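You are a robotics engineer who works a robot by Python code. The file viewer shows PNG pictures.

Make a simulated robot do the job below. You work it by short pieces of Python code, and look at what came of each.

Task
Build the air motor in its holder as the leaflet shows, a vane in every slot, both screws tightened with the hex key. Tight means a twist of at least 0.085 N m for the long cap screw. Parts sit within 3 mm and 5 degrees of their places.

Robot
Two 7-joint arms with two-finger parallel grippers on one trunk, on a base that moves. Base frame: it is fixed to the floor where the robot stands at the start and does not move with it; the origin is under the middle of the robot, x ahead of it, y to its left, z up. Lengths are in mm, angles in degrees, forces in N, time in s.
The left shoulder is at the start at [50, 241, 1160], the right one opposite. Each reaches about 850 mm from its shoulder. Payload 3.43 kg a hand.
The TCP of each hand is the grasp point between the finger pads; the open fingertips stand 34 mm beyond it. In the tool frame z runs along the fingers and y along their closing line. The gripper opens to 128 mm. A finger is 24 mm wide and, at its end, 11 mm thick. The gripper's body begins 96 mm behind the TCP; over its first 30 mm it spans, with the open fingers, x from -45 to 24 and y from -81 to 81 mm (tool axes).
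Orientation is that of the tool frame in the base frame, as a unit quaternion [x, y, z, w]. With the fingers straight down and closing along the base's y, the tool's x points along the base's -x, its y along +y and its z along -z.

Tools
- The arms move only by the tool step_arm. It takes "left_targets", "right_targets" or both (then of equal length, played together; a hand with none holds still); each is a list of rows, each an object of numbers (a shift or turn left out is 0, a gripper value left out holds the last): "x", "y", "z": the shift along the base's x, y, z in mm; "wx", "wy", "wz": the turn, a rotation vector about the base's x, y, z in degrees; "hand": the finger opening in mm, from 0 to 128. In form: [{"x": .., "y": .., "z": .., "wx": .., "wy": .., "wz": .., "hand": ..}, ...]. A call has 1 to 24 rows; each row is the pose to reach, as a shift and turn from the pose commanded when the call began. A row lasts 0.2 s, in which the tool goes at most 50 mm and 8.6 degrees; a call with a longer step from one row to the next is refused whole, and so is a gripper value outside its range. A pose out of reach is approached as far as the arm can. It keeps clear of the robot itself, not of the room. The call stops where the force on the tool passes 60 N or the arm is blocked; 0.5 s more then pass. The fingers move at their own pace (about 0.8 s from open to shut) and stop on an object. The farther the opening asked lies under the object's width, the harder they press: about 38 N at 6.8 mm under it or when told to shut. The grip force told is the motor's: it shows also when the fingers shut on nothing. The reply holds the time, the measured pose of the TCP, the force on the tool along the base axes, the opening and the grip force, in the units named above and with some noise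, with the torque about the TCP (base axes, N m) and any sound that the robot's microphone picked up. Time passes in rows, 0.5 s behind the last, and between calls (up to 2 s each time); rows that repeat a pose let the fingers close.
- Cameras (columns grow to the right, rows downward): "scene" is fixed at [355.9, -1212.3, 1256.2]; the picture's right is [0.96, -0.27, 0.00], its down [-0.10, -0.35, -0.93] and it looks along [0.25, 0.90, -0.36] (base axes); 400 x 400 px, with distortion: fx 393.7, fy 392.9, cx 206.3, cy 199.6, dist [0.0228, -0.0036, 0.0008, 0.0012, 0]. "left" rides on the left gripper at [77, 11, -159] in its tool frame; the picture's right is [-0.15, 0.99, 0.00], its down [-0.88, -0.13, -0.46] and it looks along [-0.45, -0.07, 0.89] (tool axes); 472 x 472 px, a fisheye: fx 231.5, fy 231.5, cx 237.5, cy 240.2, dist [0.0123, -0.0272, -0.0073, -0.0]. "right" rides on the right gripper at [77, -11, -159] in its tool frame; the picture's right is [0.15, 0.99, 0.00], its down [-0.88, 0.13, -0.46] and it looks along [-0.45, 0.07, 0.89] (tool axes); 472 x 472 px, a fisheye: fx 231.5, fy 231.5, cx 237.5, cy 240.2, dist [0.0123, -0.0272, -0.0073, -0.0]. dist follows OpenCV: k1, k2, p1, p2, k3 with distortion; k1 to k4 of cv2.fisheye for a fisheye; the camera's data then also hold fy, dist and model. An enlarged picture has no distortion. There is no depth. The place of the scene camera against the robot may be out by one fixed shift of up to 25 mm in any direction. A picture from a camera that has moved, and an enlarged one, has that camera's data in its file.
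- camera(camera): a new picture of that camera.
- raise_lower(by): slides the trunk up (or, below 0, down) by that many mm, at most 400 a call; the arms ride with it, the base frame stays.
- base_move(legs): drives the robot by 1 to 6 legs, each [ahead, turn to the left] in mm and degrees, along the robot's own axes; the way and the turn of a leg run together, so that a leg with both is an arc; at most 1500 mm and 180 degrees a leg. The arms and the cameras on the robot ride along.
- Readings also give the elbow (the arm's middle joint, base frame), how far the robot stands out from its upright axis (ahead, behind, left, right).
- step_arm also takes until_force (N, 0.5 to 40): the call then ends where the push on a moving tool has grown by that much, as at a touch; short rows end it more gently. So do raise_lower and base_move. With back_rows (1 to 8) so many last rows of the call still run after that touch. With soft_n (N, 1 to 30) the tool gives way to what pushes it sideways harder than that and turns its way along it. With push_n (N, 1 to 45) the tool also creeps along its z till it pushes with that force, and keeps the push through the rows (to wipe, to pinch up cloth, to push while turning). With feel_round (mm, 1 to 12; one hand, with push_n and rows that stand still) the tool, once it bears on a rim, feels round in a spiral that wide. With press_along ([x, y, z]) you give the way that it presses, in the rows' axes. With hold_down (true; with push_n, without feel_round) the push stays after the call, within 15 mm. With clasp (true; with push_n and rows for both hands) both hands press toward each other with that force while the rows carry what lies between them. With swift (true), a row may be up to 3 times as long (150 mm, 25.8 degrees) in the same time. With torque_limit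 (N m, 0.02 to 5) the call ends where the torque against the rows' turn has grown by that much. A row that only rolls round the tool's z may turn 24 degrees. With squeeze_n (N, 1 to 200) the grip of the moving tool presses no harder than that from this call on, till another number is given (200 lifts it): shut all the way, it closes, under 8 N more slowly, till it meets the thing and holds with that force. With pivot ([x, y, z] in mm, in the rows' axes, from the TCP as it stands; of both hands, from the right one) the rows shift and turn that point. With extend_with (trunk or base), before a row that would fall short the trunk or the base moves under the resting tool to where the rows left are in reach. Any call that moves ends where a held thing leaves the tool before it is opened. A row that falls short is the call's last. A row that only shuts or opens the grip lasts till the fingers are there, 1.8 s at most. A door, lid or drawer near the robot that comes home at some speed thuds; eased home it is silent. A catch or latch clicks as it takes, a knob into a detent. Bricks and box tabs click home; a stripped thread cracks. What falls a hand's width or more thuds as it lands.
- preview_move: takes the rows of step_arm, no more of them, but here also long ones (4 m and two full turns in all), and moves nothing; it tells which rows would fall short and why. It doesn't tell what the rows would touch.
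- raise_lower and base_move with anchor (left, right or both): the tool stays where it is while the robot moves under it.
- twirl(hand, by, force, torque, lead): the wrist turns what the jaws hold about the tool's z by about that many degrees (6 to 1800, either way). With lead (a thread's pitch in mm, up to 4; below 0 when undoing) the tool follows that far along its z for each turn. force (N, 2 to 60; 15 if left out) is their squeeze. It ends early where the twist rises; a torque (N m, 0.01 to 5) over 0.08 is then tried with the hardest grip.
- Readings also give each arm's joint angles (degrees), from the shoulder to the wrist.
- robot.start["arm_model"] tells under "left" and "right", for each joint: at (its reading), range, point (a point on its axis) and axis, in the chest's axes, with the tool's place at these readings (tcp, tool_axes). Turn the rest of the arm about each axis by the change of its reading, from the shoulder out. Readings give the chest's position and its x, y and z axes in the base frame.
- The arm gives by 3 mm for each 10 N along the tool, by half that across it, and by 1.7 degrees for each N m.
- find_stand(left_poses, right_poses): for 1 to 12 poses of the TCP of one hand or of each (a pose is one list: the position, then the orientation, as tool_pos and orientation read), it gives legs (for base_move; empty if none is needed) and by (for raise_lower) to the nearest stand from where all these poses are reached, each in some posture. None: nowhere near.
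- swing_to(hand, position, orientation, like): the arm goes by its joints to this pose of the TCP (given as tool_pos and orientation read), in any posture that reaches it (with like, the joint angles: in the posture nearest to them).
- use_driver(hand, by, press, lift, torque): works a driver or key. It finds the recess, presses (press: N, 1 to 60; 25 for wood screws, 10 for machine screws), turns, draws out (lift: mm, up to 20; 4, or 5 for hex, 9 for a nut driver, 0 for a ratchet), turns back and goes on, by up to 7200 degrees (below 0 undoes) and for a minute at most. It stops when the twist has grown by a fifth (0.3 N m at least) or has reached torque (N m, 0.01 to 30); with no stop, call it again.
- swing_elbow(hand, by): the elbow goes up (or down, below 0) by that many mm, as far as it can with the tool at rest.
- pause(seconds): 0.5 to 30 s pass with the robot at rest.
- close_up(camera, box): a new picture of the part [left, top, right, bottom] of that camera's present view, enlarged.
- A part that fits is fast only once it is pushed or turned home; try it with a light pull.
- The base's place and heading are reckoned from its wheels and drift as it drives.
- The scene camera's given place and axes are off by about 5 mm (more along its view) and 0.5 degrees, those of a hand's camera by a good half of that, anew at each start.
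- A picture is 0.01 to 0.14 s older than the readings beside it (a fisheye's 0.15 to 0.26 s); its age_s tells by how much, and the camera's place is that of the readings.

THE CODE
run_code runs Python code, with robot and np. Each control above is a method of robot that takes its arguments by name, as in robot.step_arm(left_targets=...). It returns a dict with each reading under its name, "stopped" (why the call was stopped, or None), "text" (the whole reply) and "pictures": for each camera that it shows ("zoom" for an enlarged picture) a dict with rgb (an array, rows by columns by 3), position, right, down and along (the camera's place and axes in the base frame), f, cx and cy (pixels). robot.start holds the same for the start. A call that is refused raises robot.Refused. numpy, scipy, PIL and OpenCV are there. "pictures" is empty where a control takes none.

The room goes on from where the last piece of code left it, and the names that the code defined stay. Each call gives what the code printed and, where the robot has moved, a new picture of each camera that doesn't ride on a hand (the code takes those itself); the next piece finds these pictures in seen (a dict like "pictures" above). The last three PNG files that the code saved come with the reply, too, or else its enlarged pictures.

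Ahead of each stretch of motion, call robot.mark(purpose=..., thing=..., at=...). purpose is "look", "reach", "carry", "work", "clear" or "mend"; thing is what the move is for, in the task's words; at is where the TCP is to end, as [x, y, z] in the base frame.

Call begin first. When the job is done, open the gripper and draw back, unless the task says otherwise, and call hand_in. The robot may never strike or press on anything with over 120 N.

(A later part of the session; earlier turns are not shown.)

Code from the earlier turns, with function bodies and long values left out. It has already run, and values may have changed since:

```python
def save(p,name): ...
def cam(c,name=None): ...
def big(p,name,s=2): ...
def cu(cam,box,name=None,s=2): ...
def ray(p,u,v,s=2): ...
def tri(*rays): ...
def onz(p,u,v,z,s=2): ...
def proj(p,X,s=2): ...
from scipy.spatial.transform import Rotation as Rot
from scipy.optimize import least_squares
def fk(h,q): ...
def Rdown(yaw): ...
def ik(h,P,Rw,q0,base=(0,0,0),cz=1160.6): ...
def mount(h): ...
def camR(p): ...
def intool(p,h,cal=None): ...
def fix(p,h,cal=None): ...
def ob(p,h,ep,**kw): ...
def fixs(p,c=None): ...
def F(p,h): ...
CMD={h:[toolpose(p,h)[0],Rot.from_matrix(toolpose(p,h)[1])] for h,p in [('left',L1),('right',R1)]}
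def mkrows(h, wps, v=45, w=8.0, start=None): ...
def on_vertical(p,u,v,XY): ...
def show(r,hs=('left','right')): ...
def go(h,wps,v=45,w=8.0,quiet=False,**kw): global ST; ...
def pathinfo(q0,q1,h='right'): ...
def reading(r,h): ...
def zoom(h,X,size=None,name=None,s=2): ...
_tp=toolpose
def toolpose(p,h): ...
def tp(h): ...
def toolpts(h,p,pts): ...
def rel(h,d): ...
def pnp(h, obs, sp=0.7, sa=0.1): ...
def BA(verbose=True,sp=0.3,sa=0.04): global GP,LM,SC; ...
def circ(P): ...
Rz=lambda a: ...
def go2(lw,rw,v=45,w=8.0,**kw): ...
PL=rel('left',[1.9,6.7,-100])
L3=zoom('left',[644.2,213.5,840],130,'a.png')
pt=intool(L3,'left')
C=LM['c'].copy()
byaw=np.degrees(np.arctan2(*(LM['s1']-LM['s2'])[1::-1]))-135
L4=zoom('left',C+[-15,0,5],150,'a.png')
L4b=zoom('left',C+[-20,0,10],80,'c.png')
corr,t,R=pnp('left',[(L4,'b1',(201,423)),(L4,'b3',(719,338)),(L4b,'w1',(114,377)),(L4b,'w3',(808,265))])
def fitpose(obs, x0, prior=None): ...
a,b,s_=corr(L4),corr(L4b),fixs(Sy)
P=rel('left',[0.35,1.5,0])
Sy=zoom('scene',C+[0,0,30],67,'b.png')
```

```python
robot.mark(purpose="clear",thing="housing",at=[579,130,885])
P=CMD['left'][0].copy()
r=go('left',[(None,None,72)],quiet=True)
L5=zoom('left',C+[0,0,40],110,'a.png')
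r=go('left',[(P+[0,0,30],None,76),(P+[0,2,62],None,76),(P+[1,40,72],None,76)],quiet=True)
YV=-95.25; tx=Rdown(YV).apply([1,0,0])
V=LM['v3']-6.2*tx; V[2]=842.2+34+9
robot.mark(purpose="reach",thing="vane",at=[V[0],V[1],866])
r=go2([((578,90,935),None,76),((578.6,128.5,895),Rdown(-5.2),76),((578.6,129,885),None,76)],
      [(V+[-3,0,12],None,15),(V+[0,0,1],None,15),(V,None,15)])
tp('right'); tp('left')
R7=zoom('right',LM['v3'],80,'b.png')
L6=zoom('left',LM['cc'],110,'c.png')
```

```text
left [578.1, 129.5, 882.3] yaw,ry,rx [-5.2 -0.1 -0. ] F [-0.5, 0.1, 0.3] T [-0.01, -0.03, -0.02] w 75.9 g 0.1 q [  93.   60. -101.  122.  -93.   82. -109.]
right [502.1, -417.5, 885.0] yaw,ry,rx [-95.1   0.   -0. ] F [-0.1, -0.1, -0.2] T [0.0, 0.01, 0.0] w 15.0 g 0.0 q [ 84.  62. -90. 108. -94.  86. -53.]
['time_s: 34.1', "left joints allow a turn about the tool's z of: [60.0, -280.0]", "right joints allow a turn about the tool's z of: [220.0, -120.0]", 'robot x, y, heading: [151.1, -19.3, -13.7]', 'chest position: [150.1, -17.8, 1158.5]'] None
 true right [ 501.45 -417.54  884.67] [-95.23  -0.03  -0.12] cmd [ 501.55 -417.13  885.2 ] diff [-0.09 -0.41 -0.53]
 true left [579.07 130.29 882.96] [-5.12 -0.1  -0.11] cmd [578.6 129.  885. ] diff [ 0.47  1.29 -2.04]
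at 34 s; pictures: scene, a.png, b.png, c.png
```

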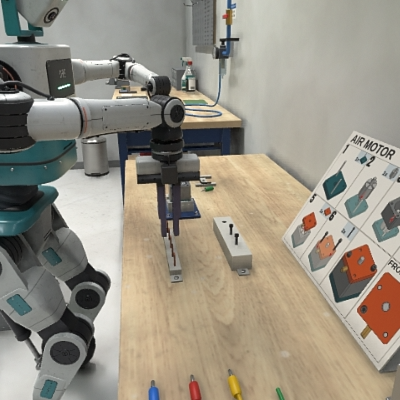

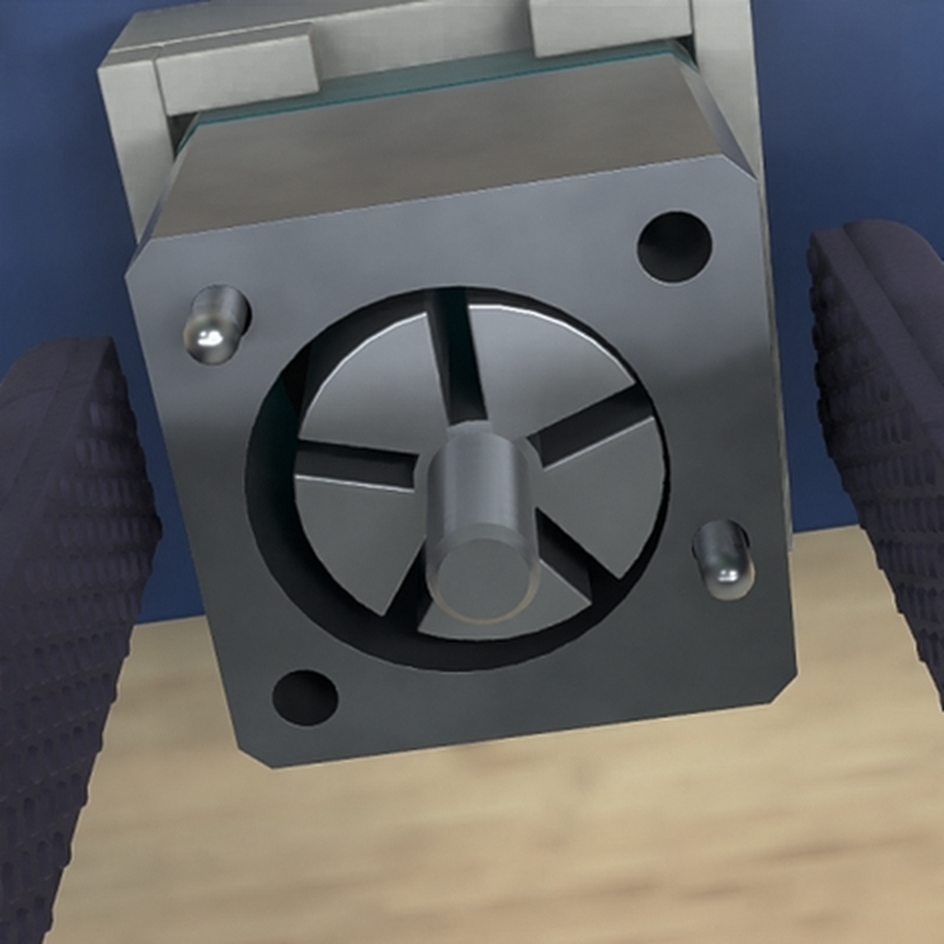

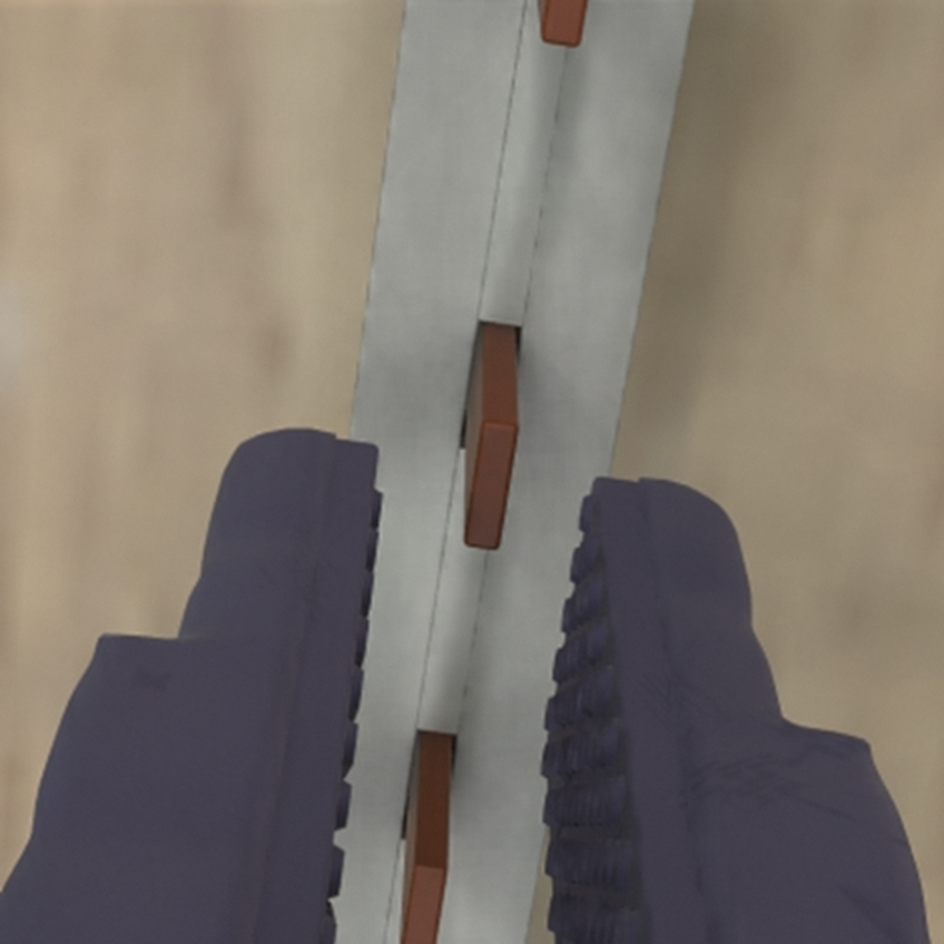

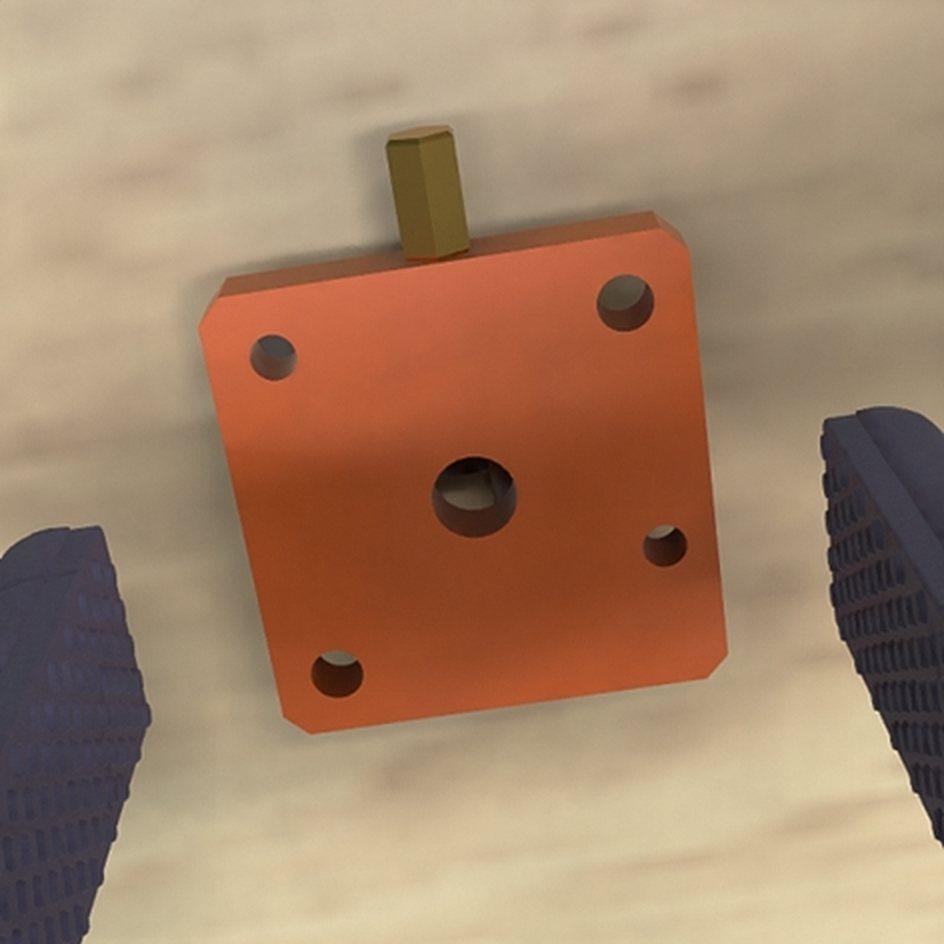

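```python
corr,t,R=pnp('left',[(L5,'w1',(97,70))])
b=corr(L5)
HP=fitpose([(b,(-21,21,0),(675,246)),(b,(21,-21,0),(305,698)),(b,(-29,-26,0),(151,238)),(b,(-29,26,0),(722,155)),(b,(29,-26,0),(272,768)),(b,(29,26,0),(773,703)),(b,(26,29,0),(797,672)),(b,(26,-29,0),(239,747)),(fixs(Sy),(-21,21,0),(299,334)),(fixs(Sy),(21,-21,0),(496,381))],[574,-166,881.4,-5,0,0],[9,9,.3,9,.1,.1])
zt=HP[2]-0.3
def slots(p,uvs):
    pts=np.array([onz(p,*uv,zt) for uv in uvs]); c,rr=circ(pts); ang=[]
    for i in range(len(pts)//2):
        m=(pts[2*i,:2]+pts[2*i+1,:2])/2-c; ang.append(np.degrees(np.arctan2(m[1],m[0]))%360)
    print('rotor',c,round(rr,2),np.round(ang,1),'th0',np.mean(np.array(ang)%72).round(2)); return c,np.mean(np.array(ang)%72)
RC,TH=slots(b,[(425,312),(468,304),(637,381),(656,417),(621,579),(591,604),(418,632),(383,616),(295,475),(298,439)])
print([np.linalg.norm(onz(b,*uv,zt)[:2]-RC) for uv in [(467,421),(536,452),(416,472)]])
p=fix(R7,'right'); t,R=_tp(R7,'right')
c4=np.array([onz(p,*uv,842.2) for uv in [(482,423),(518,427),(498,550),(464,546)]]); print(c4,c4.mean(0),LM['v3'],(c4-t)@R)
print('foot',(onz(p,499,324,815.2)-t)@R)
```

```text
pnp [-0.96  0.17 -0.18  0.02  0.06 -0.01] res [-0.  -0.2] tool [ 573.8  -165.9   891.87]
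pose [ 574.51 -165.86  881.11   -5.26    0.07    0.01] res [ 0.4  0.4  0.6 -0.6 -1.1  0.2  0.8 -2.4  0.5  0.5 -2.1  0.1  1.2  2.4
 -0.5  1.2 -1.2  1.9 -1.4  1.4]
rotor [ 574.04 -165.74] 17.87 [176.5 104.   31.8 320.1 248.4] th0 32.15
[np.float64(6.231144174959222), np.float64(6.097640508906527), np.float64(6.190264176056055)]
[[ 502.13 -405.56  842.2 ]
 [ 505.01 -405.72  842.2 ]
 [ 504.03 -416.16  842.2 ]
 [ 501.24 -415.97  842.2 ]] [ 503.1  -410.85  842.2 ] [ 502.11 -410.96  842.08] [[12.08 -0.45 42.44]
 [12.19  2.43 42.44]
 [ 1.7   2.41 42.47]
 [ 1.64 -0.39 42.46]]
foot [12.88  0.89 69.44]
at 34 s; pictures: none, as the robot has not moved
```

```python
def slot_target(th,yaw,vx,vy=0):
    u=np.array([np.cos(np.radians(th)),np.sin(np.radians(th))]); e=HP[:2]+Rz(HP[3])@[0,-2.05]-RC
    ro=e@u+np.sqrt(20.5**2-(e@e-(e@u)**2)); rr=min((6.15+ro)/2,13.2)
    c=RC+rr*u; return c,c-Rdown(yaw).apply([vx,vy,0])[:2]
P=rel('right',[1.0,-0.1,-18.4])
r=go('right',[(P+[0,0,5],None,15),(P,None,15),(P,None,0)],squeeze_n=15)
th=TH+216; yaw=th-360; c,T=slot_target(th,yaw,6.9); print(c,T)
robot.mark(purpose="carry",thing="vane",at=[T[0],T[1],928])
r=go('right',[(P+[0,0,8],None,None),(P+[0,0,28],None,None),(P+[3,8,62],None,None),(P+[12,40,88],Rdown(YV-3),None),((T[0]-3,T[1]-12,963),Rdown(yaw),None),((T[0],T[1],955),None,None),((T[0],T[1],950),None,None),(None,None,None),(None,None,None)])
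tp('right')
R8=zoom('right',[RC[0],RC[1],885],90,'a.png')
Sy=zoom('scene',C+[0,0,50],50,'b.png')
```

```text
right [502.5, -417.6, 868.0] yaw,ry,rx [-95.1   0.   -0. ] F [0.2, -0.2, 0.2] T [0.01, -0.01, 0.0] w 2.0 g 21.0 q [ 82.  61. -90. 107. -96.  84. -53.]
['time_s: 35.8', "right joints allow a turn about the tool's z of: [220.0, -120.0]", 'robot x, y, heading: [151.1, -19.3, -13.7]', 'chest position: [150.1, -17.8, 1158.5]'] None
[ 569.12 -178.  ] [ 566.55 -184.4 ]
right [565.5, -186.3, 949.0] yaw,ry,rx [-111.9   -0.2   -0. ] F [0.2, 0.3, 0.4] T [0.02, -0.02, 0.01] w 1.9 g 20.5 q [ 93.  24. -88.  98. -87.  92.  -8.]
['time_s: 38.5', "right joints allow a turn about the tool's z of: [180.0, -160.0]", 'robot x, y, heading: [151.1, -19.3, -13.7]', 'chest position: [150.1, -18.4, 1156.5]'] None
 true right [ 564.97 -185.    949.73] [-111.87   -0.15    0.09] cmd [ 566.55 -184.4   950.  ] diff [-1.58 -0.6  -0.27]
at 39 s; pictures: scene, a.png, b.png
```

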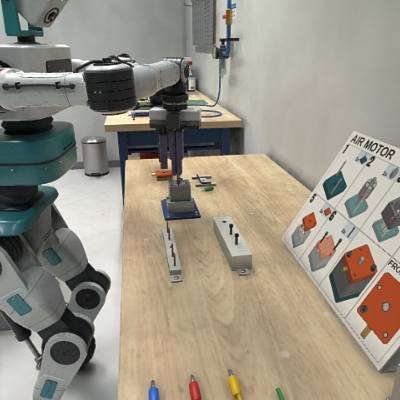

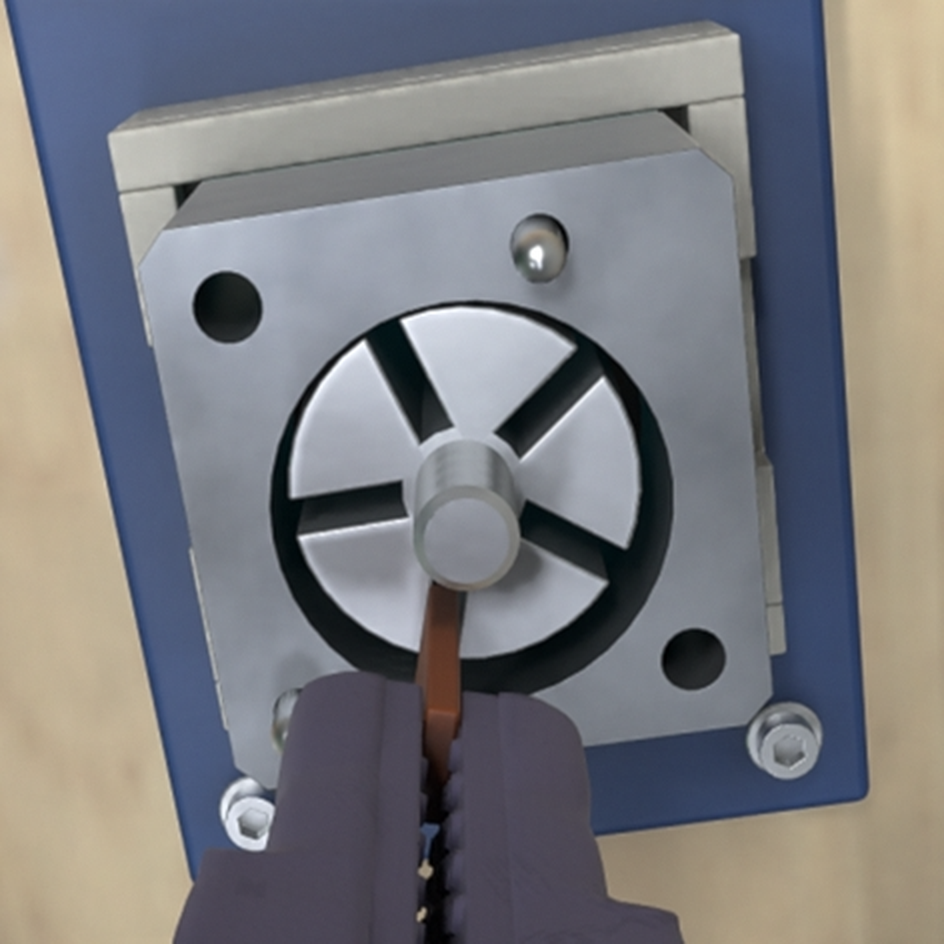

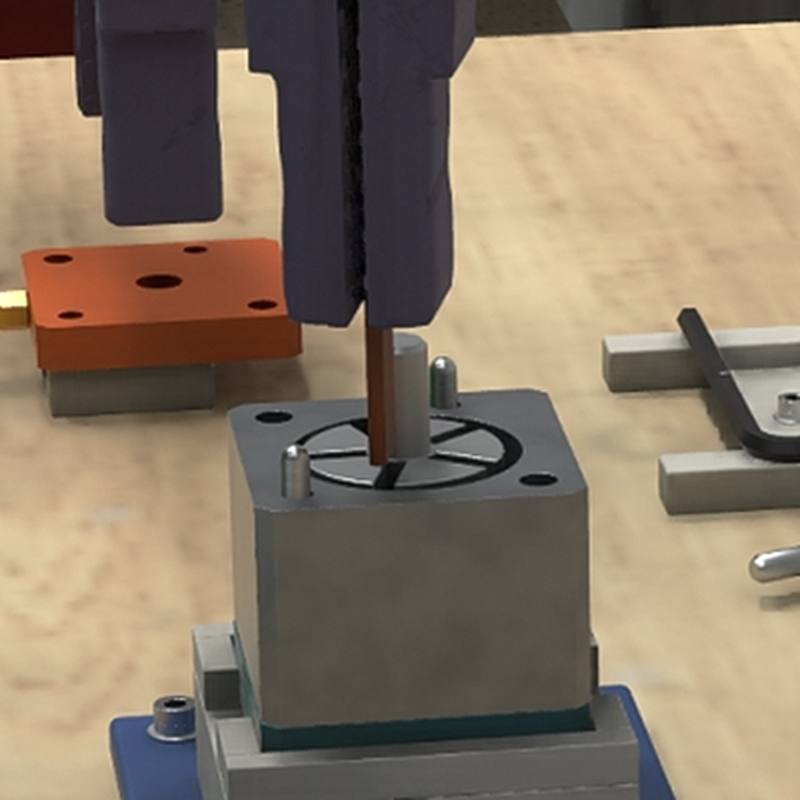

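```python
def hw(x,y,z=0): return HP[:3]+Rot.from_euler('z',HP[3],degrees=True).apply([x,y,z])
corr,t,R=pnp('right',[(R8,hw(-21,21),(228,306)),(R8,hw(21,-21),(694,659)),(R8,hw(-26,29),(163,228)),(R8,hw(26,29),(700,149)),(R8,'b2',(788,750)),(R8,'b1',(252,823)),(R8,'w3',(107,134)),(R8,'w4',(740,33))])
b=corr(R8); RC,TH=slots(b,[(364,339),(400,320),(578,347),(605,375),(626,549),(609,583),(297,537),(289,499)])
pt=intool(R8,'right'); print('vane top edge',onz(pt,443,711,25),'low',onz(pt,446,592,62))
c,_=slot_target(TH+216,yaw,0); print('target in tool',R.T@(np.r_[c,zt]-t))
s_=fixs(Sy); print([proj(s_,t+R@np.array([1.7,y,64.3])) for y in (-1.5,1.5)],'seen (370,464),(387,465)')
```

```text
pnp [-0.29 -0.43 -1.6  -0.17 -0.02  0.11] res [ 0.7  0.5 -0.2 -0.6 -0.4  0.8 -0.1 -1.8  0.8  1.1  1.4 -0.1  0.2 -4.1
 -3.2  4. ] tool [ 564.88 -185.95  948.35]
rotor [ 573.97 -165.85] 17.89 [104.3  32.  320.1 176.2] th0 32.13
vane top edge [12.72 -0.03 25.  ] low [12.77  0.26 62.  ]
target in tool [ 8.85  0.75 67.54]
[array([364.96, 470.86]), array([382.  , 471.39])] seen (370,464),(387,465)
at 39 s; pictures: none, as the robot has not moved
```

```python
d=CMD['right'][1].apply([1.1,0.5,0]); P=rel('right',d)
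r=go('right',[(P+[0,0,-1.5],None,None),(P+[0,0,-8],None,None,2),(P+[0,0,-21.5],None,None,3)],until_force=4)
tp('right')
R9=zoom('right',[RC[0],RC[1],885],90,'a.png')
Sy=zoom('scene',C+[0,0,50],50,'b.png')
```

```text
right [567.5, -184.2, 928.9] yaw,ry,rx [-111.9   -0.2   -0. ] F [0.8, 0.2, -0.5] T [-0.01, -0.01, 0.01] w 1.9 g 20.7 q [ 91.  23. -89.  97. -89.  91.  -8.]
['time_s: 40.0', "right joints allow a turn about the tool's z of: [180.0, -160.0]", 'robot x, y, heading: [151.1, -19.3, -13.7]', 'chest position: [150.2, -18.4, 1156.4]'] None
 true right [ 567.84 -184.05  928.49] [-111.81   -0.15    0.05] cmd [ 567.43 -183.56  928.5 ] diff [ 0.42 -0.48 -0.01]
at 40 s; pictures: scene, a.png, b.png
```

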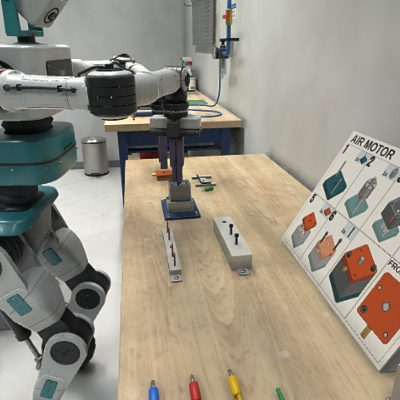

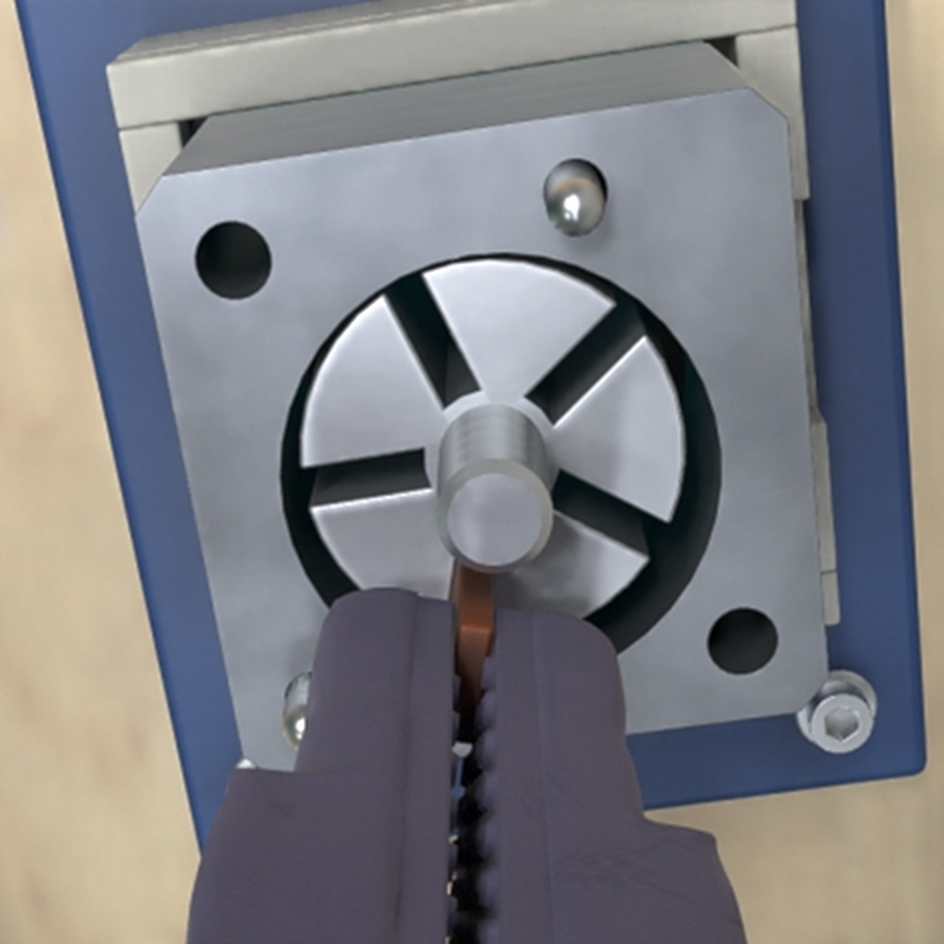

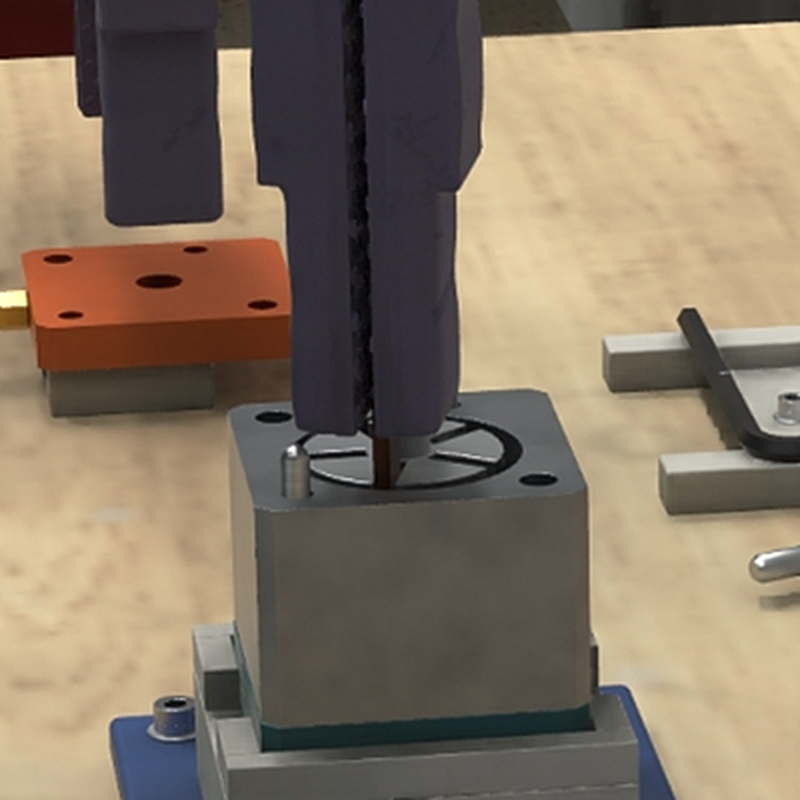

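```python
robot.mark(purpose="clear",thing="vane",at=[560,-205,945])
r=go('right',[(None,None,15)])
R9=zoom('right',[RC[0],RC[1],885],90,'a.png')
Sy=zoom('scene',C+[0,0,50],50,'b.png')
```

```text
right [567.8, -183.2, 927.9] yaw,ry,rx [-111.9   -0.2   -0. ] F [0.8, -0.9, 0.8] T [0.03, -0.03, 0.02] w 15.0 g 0.0 q [ 91.  23. -89.  97. -89.  91.  -8.]
['time_s: 41.4', "right joints allow a turn about the tool's z of: [180.0, -160.0]", 'robot x, y, heading: [151.1, -19.3, -13.7]', 'chest position: [150.1, -18.4, 1156.4]'] None
at 41 s; pictures: scene, a.png, b.png
```

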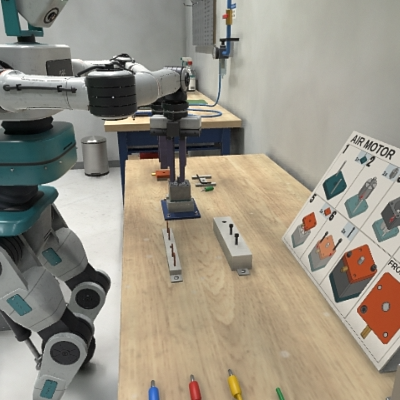

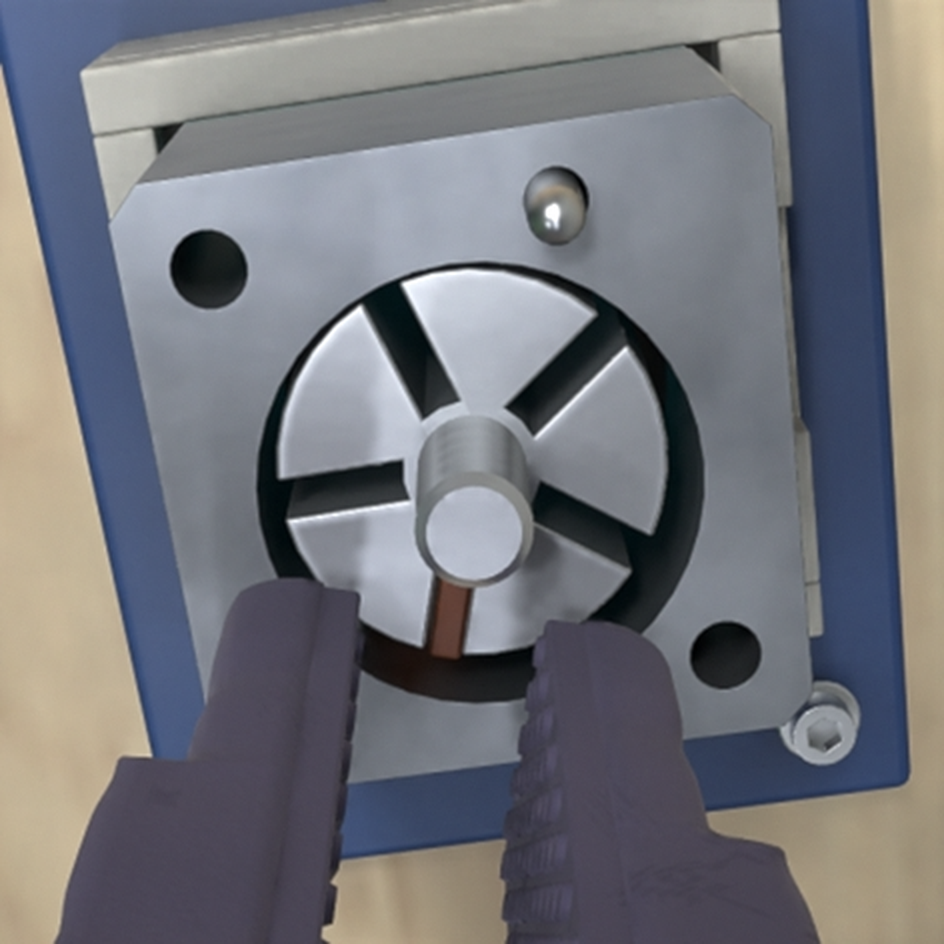

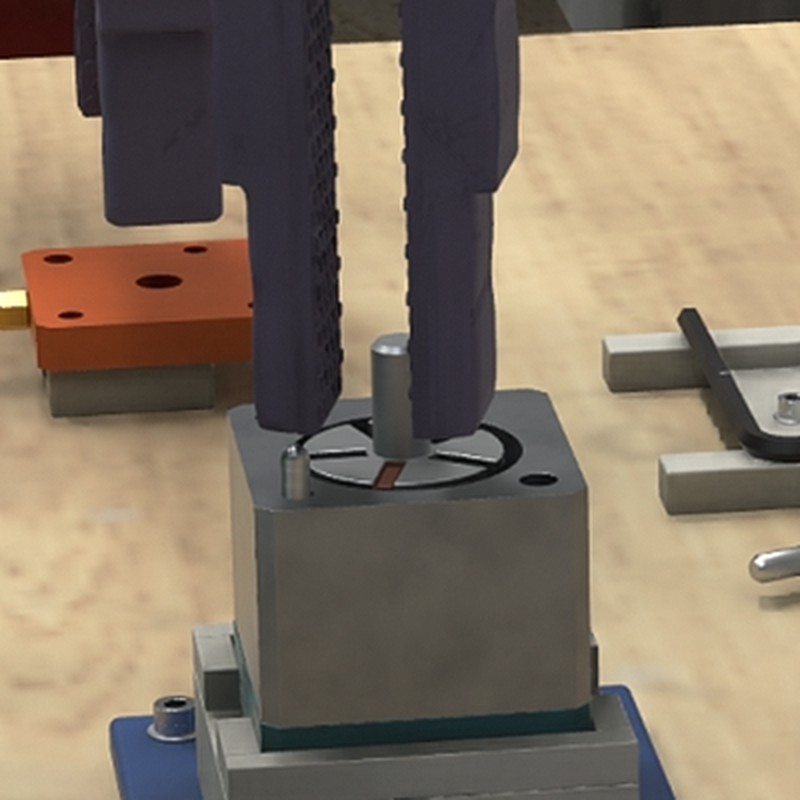

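```python
G3=np.array([502.55,-417.23,866.8])
def path(h,pts,yaws,hand=None,v=42,w=8.2):
    # smooth way through pts with the turn spread along it
    from scipy.interpolate import PchipInterpolator
    pts=np.array([CMD[h][0]]+[np.array(p,float) for p in pts]); yaws=np.array(yaws,float)
    T=np.r_[0,np.cumsum(np.maximum(np.linalg.norm(np.diff(pts,axis=0),axis=1)/v,np.abs(np.diff(yaws))/w).clip(1))]
    n=int(np.ceil(T[-1])); ts=np.linspace(0,T[-1],n+1)[1:]
    P=PchipInterpolator(T,pts)(ts); Y=np.interp(ts,T,yaws)
    return [(p,Rdown(y),hand) for p,y in zip(P,Y)]
def run(h,wps,**kw):
    rows,_=mkrows(h,wps,49.5,8.55)
    if len(rows)<=24: return go(h,wps,49.5,8.55,**kw)
    k=len(wps)//2; r=go(h,wps[:k],49.5,8.55,quiet=True,**kw)
    return r if r['stopped'] else go(h,wps[k:],49.5,8.55,**kw)
def yaw_of(h): return (CMD[h][1]*Rot.from_quat([0,1,0,0]).inv()).as_euler('zyx',degrees=True)[0]
def fetch(k,y0,side=1,yv=YV):
    G=G3+(k-3)*40*tx+(0 if side==1 else 2*7.0*tx); P=CMD['right'][0]
    robot.mark(purpose="reach",thing="vane",at=G.tolist())
    w=path('right',[P+[0,0,14],P+(G-P)*[.15,.15,0]+[0,0,20],G+(P-G)*[.1,.1,0]+[0,0,35],G+[0,0,14],G+[0,0,3]],[y0,y0,y0+(yv-y0)*.15,y0+(yv-y0)*.95,yv,yv],15)
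    return run('right',w+[(G,None,15),(G,None,0)])
def bring(th,yaw,vx,yv=YV):
    c,T=slot_target(th,yaw,vx); P=CMD['right'][0]; T=np.r_[T,950.]; print(c,T)
    robot.mark(purpose="carry",thing="vane",at=[T[0],T[1],928.5])
    w=path('right',[P+[0,0,8],P+[0,0,28],P+(T-P)*[.03,.03,0]+[0,0,60],P+(T-P)*[.25,.25,0]+[0,0,92],T+(P-T)*[.05,.05,0]+[0,0,23],T+[0,0,6],T],[yv,yv,yv,yv+(yaw-yv)*.05,yv+(yaw-yv)*.3,yv+(yaw-yv)*.95,yaw,yaw])
    return run('right',w+[(None,None,None),(None,None,None)])
r=fetch(5,-111.85)
if not r['stopped']:
    th=TH+288; yaw=th-360; r=bring(th,yaw,7.3)
tp('right')
R8=zoom('right',[RC[0],RC[1],885],100,'a.png')
Sy=zoom('scene',C+[0,0,50],50,'b.png')
```

```text
right [509.8, -337.8, 866.1] yaw,ry,rx [-95.4   0.3   0. ] F [0.1, -0.1, -0.3] T [0.0, -0.03, 0.01] w 2.1 g 22.6 q [ 83.  51. -92. 110. -96.  85. -39.]
['time_s: 44.5', "right joints allow a turn about the tool's z of: [210.0, -130.0]", 'robot x, y, heading: [151.1, -19.3, -13.7]', 'chest position: [150.1, -18.4, 1156.4]'] None
[ 584.11 -174.31] [ 589.71 -178.99  950.  ]
right [588.9, -179.1, 949.8] yaw,ry,rx [-40.   -0.2  -0.1] F [-0.3, -0.4, -0.5] T [0.0, -0.04, 0.0] w 2.0 g 15.9 q [ 91.  20. -87.  91. -89.  94. -83.]
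['time_s: 47.4', "right joints allow a turn about the tool's z of: [250.0, -80.0]", 'robot x, y, heading: [151.1, -19.3, -13.7]', 'chest position: [149.1, -17.8, 1158.6]'] None
 true right [ 589.22 -179.1   949.34] [-40.06  -0.1   -0.03] cmd [ 589.71 -178.99  950.  ] diff [-0.48 -0.11 -0.66]
at 47 s; pictures: scene, a.png, b.png
```

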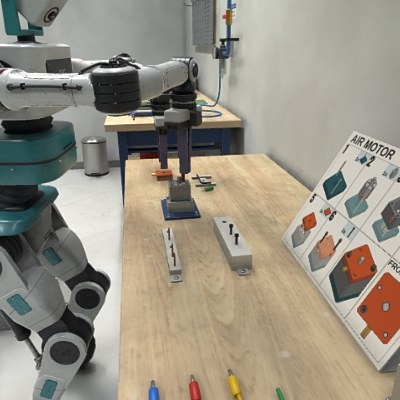

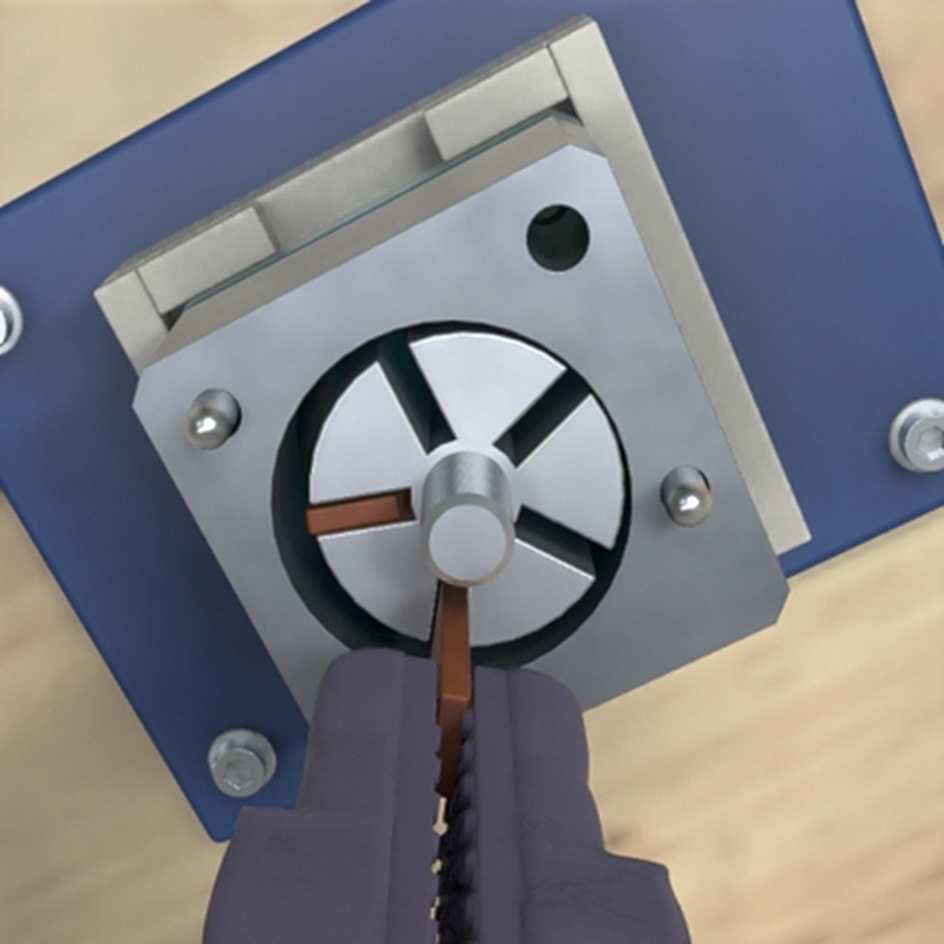

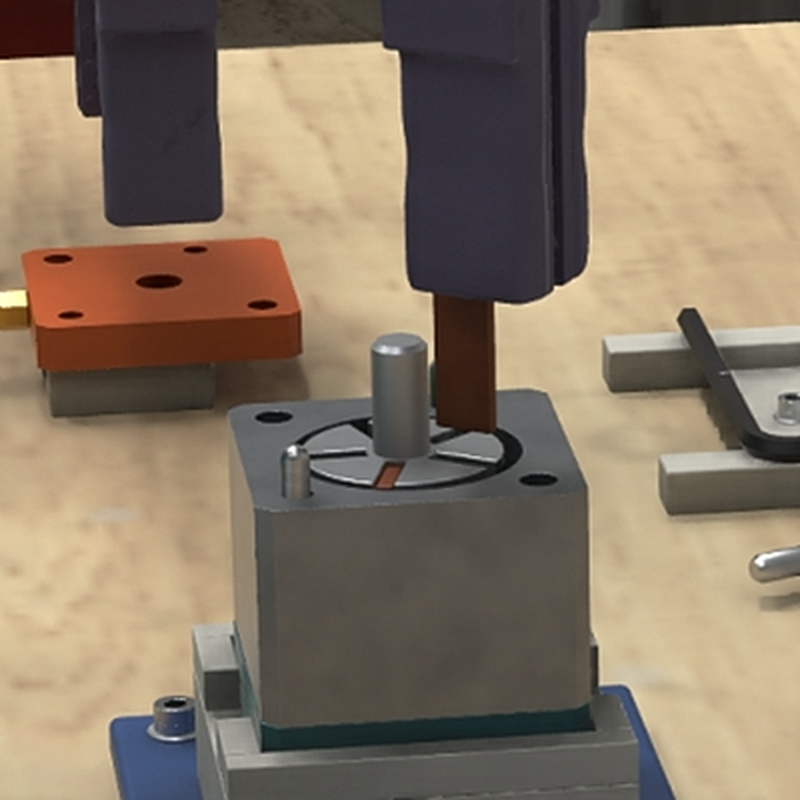

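```python
def vane_off(p,uvs,k,top,low,side=1,ztop=23):
    global RC,TH
    t,R=_tp(p,'right'); RCo=RC.copy(); c,TH=slots(fix(p,'right'),uvs); th=TH+72*k
    tc,_=slot_target(th,0,0); tc=tc-RCo+c
    tt=R.T@(np.r_[tc,zt]-t); pt=intool(p,'right')
    print('slot angle',th,'target in tool',tt)
    if top is not None: print('vane top edge',onz(pt,*top,ztop),'low',onz(pt,*low,ztop+36))
    return tt
tt=vane_off(R8,[(377,360),(408,343),(567,367),(590,393),(611,551),(595,579),(317,536),(309,504)],4,(457,697),(454,590))
t,R=_tp(R8,'right'); s_=fixs(Sy); print([proj(s_,t+R@np.array([x,y,62.5])) for x,y in ((12.5,-1.5),(2,-1.5),(2,1.5))],'seen (437,424),(487,433),(497,431)')
```

```text
rotor [ 573.69 -165.93] 17.95 [175.8 104.1  31.2 247.8] th0 31.7
slot angle 319.70243783438906 target in tool [ 7.28 -0.03 68.52]
vane top edge [12.04  0.19 23.  ] low [12.   -0.13 59.  ]
[array([432.18, 427.37]), array([485.25, 435.22]), array([493.15, 430.14])] seen (437,424),(487,433),(497,431)
at 47 s; pictures: none, as the robot has not moved
```

```python
def insert(dx,dy,depth=21.5):
    d=CMD['right'][1].apply([dx,dy,0]); P=rel('right',d)
    r=go('right',[(P+[0,0,-1.5],None,None),(P+[0,0,-9],None,None,2),(P+[0,0,-depth],None,None,int((depth-9)/4.5)+1)],until_force=4)
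    tp('right')
    zoom('scene',C+[0,0,50],50,'b.png'); zoom('right',[RC[0],RC[1],885],100,'a.png')
    return r
r=insert(0.5,-0.1,30)
```

```text
right [589.5, -178.6, 920.4] yaw,ry,rx [-40.   -0.3   0. ] F [0.5, 1.3, -0.6] T [0.04, -0.02, -0.01] w 2.0 g 15.9 q [ 88.  20. -88.  91. -92.  91. -83.]
['time_s: 49.4', "right joints allow a turn about the tool's z of: [250.0, -80.0]", 'robot x, y, heading: [151.1, -19.3, -13.7]', 'chest position: [149.2, -17.7, 1158.6]'] None
 true right [ 589.35 -178.92  920.44] [-40.11  -0.16   0.06] cmd [ 589.26 -178.74  920.  ] diff [ 0.09 -0.18  0.44]
at 49 s; pictures: scene, b.png, a.png
```

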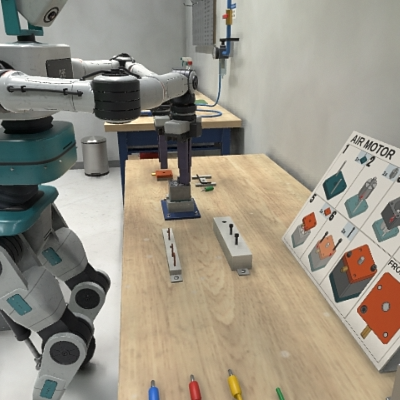

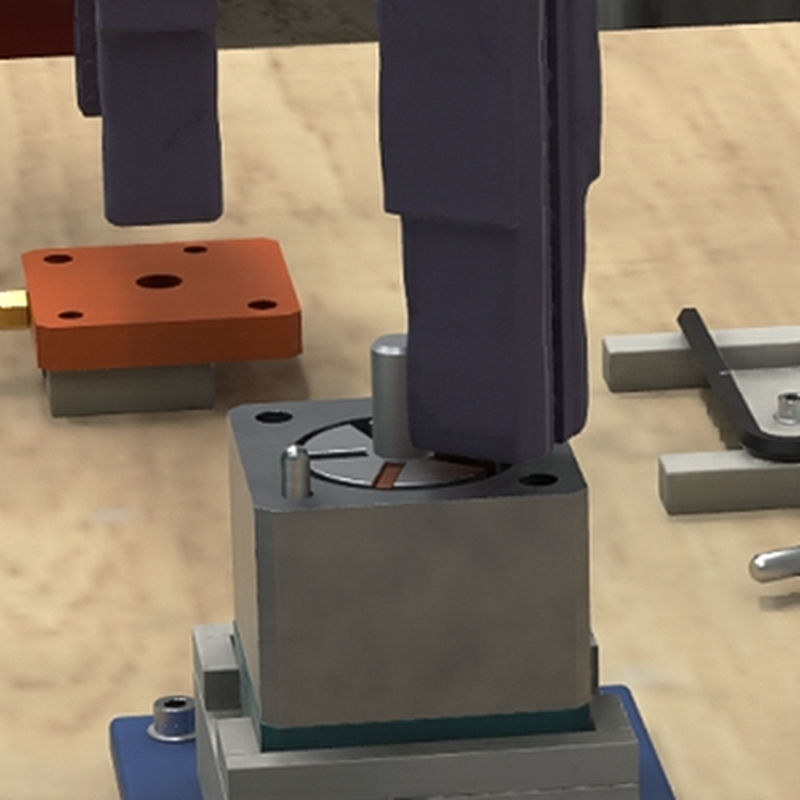

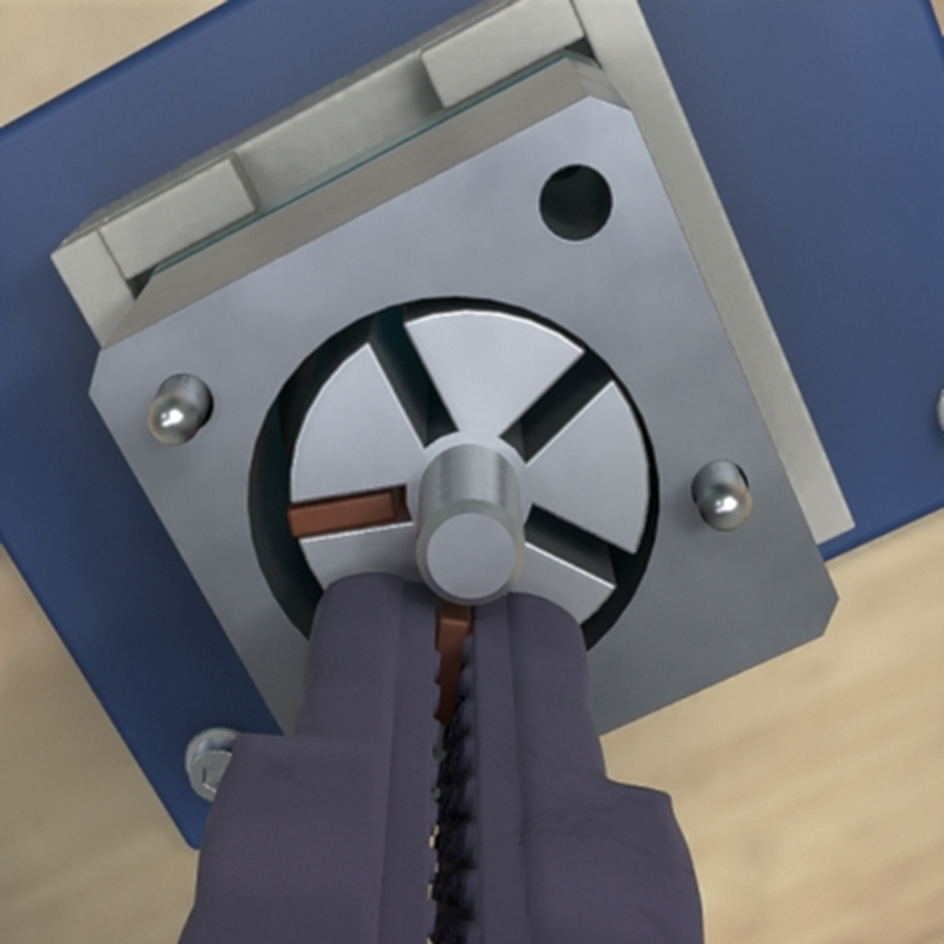

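```python
def bring(th,yaw,vx,yv=YV):
    c,T=slot_target(th,yaw,vx); P=CMD['right'][0]; T=np.r_[T,950.]; print(c,T)
    robot.mark(purpose="carry",thing="vane",at=[T[0],T[1],928.5])
    w=path('right',[P+[0,0,8],P+[0,0,28],P+(T-P)*[.03,.03,0]+[0,0,60],P+(T-P)*[.25,.25,0]+[0,0,95],T+(P-T)*[.1,.1,0]+[0,0,27],T+(P-T)*[.005,.005,0]+[0,0,19],T+[0,0,6],T],[yv,yv,yv,yv+(yaw-yv)*.05,yv+(yaw-yv)*.3,yv+(yaw-yv)*.92,yaw,yaw,yaw])
    return run('right',w+[(None,None,None),(None,None,None)])
def release():
    robot.mark(purpose="clear",thing="vane",at=(CMD['right'][0]+[0,0,15]).tolist())
    r=go('right',[(None,None,15)],quiet=True); return zoom('right',[RC[0],RC[1],885],100,'c.png',1)
release()
r=fetch(4,-39.9,side=-1)
if not r['stopped']:
    th=TH; yaw=th-180; r=bring(th,yaw,-7.0)
tp('right')
R8=zoom('right',[RC[0],RC[1],885],120,'a.png')
Sy=zoom('scene',C+[0,0,50],50,'b.png')
```

```text
right [508.6, -364.2, 866.7] yaw,ry,rx [-95.3   0.2   0.2] F [-0.2, 0.2, 0.2] T [-0.04, 0.01, 0.0] w 2.0 g 20.5 q [ 83.  55. -91. 110. -96.  85. -44.]
['time_s: 53.9', "right joints allow a turn about the tool's z of: [210.0, -130.0]", 'robot x, y, heading: [151.1, -19.3, -13.7]', 'chest position: [149.2, -16.7, 1158.9]'] None
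[ 584.94 -159.07] [ 590.89 -155.4   950.  ]
right [590.6, -155.2, 950.1] yaw,ry,rx [-148.3   -0.2    0.1] F [-0.3, -0.2, 0.1] T [-0.01, -0.03, 0.03] w 2.0 g 20.6 q [ 93.  16. -88.  89. -88.  92.  27.]
['time_s: 56.8', "right joints allow a turn about the tool's z of: [140.0, -200.0]", 'robot x, y, heading: [151.1, -19.3, -13.7]', 'chest position: [149.2, -16.7, 1158.8]'] None
 true right [ 590.49 -155.46  949.65] [-148.36   -0.19    0.06] cmd [ 590.89 -155.4   950.  ] diff [-0.4  -0.06 -0.35]
at 57 s; pictures: scene, c.png, a.png, b.png
```

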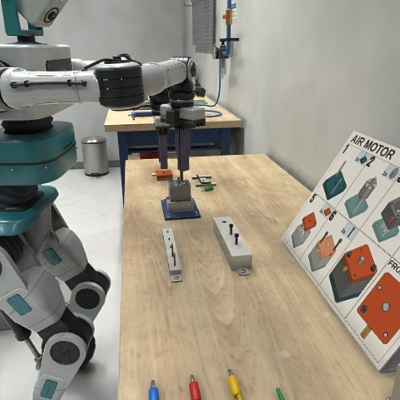

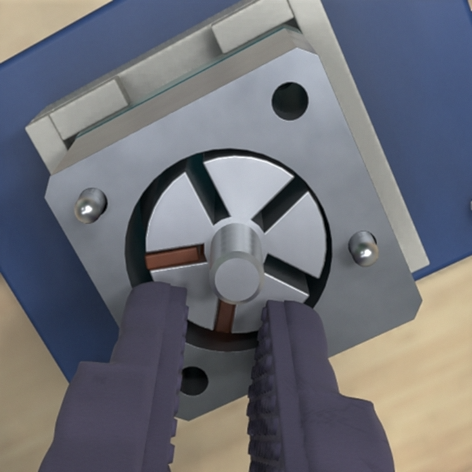

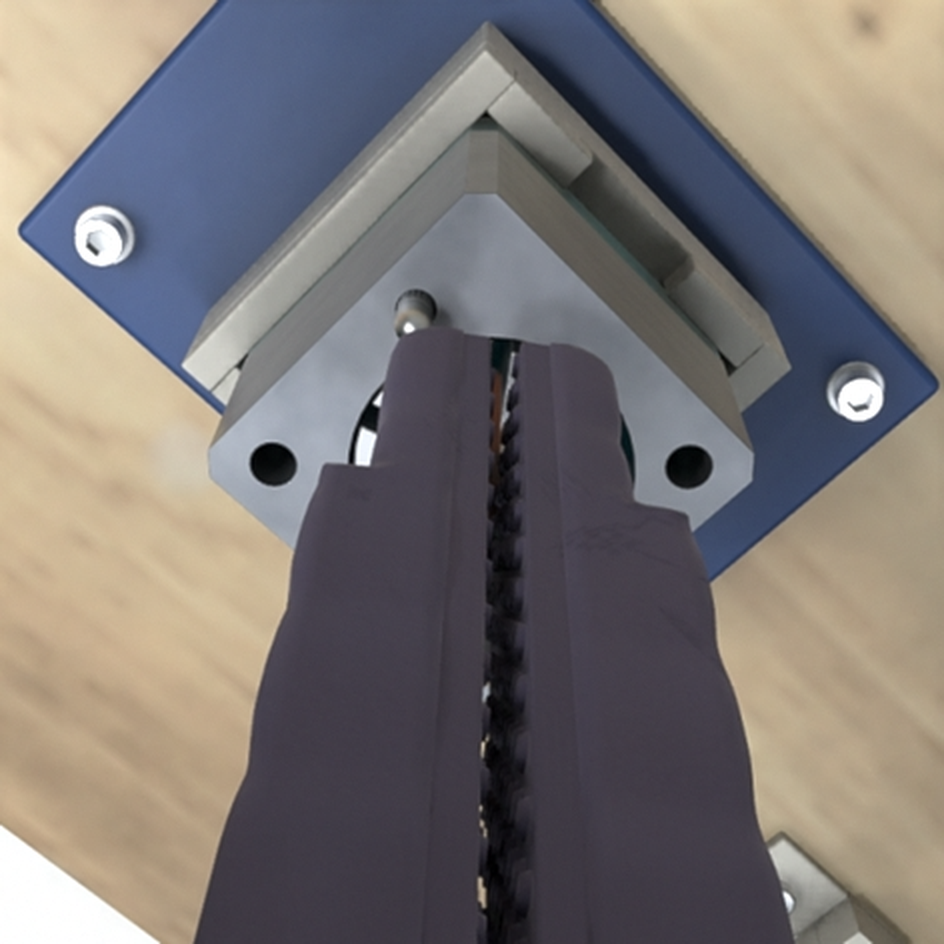

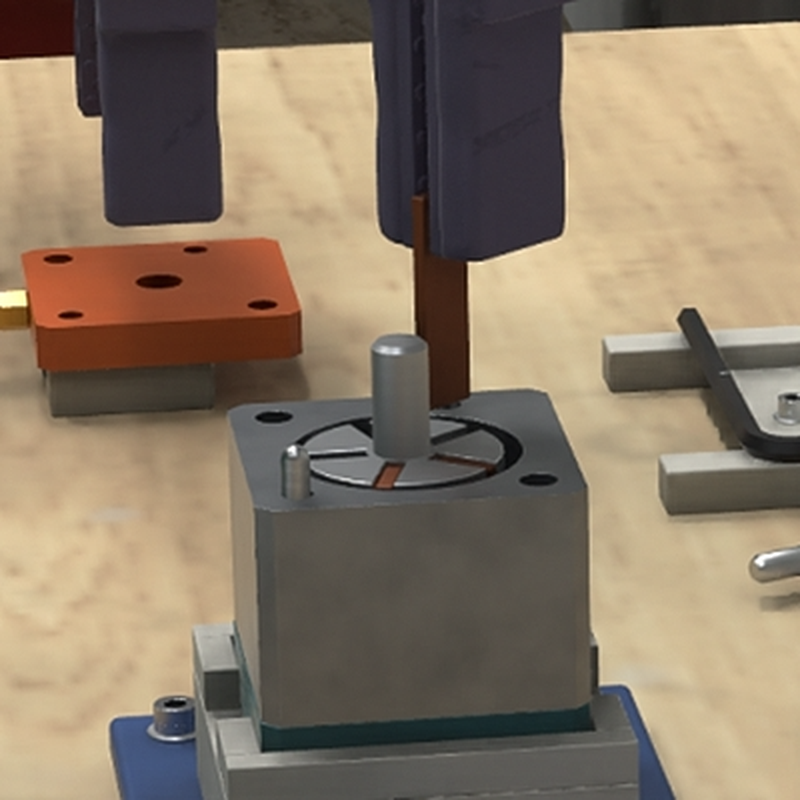

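```python
RCrel=np.array([574.0,-165.8])-HP[:2]
def vane_off2(p,marks,k):
    t,R=_tp(p,'right'); f=fix(p,'right')
    d=np.array([onz(f,*uv,HP[2])[:2]-hw(*xy)[:2] for xy,uv in marks]); print('housing shift',d)
    tc,_=slot_target(TH+72*k,0,0); tc=tc+d.mean(0)
    tt=R.T@(np.r_[tc,zt]-t); print('target in tool',tt); return tt
TH=31.9
tt=vane_off2(R8,[((-21,21),(274,464)),((21,-21),(689,466)),((26,29),(466,193)),((29,26),(498,193))],0)
print('vane bottom near edge',onz(intool(R8,'right'),497,372,63))
t,R=_tp(R8,'right'); s_=fixs(Sy); print([proj(s_,t+R@np.array(x)) for x in ((-1.75,1.5,63),(-12.25,1.5,23.5),(-12.25,-1.5,23.5))],'seen (470,399),(426,198),(413,195)')
print([proj(s_,np.r_[RC+Rz(TH)@[17.8,y],zt]) for y in (-2.05,2.05)], proj(s_,np.r_[RC,901]))
```

```text
housing shift [[0.94 0.09]
 [0.98 0.09]
 [1.   0.02]
 [1.02 0.03]]
target in tool [-5.99  0.53 68.83]
vane bottom near edge [-2.37  0.77 63.  ]
[array([476.42, 397.1 ]), array([427.34, 197.18]), array([415.48, 193.85])] seen (470,399),(426,198),(413,195)
[array([478.82, 429.07]), array([462.77, 424.08])] [395.52 342.  ]
at 57 s; pictures: none, as the robot has not moved
```

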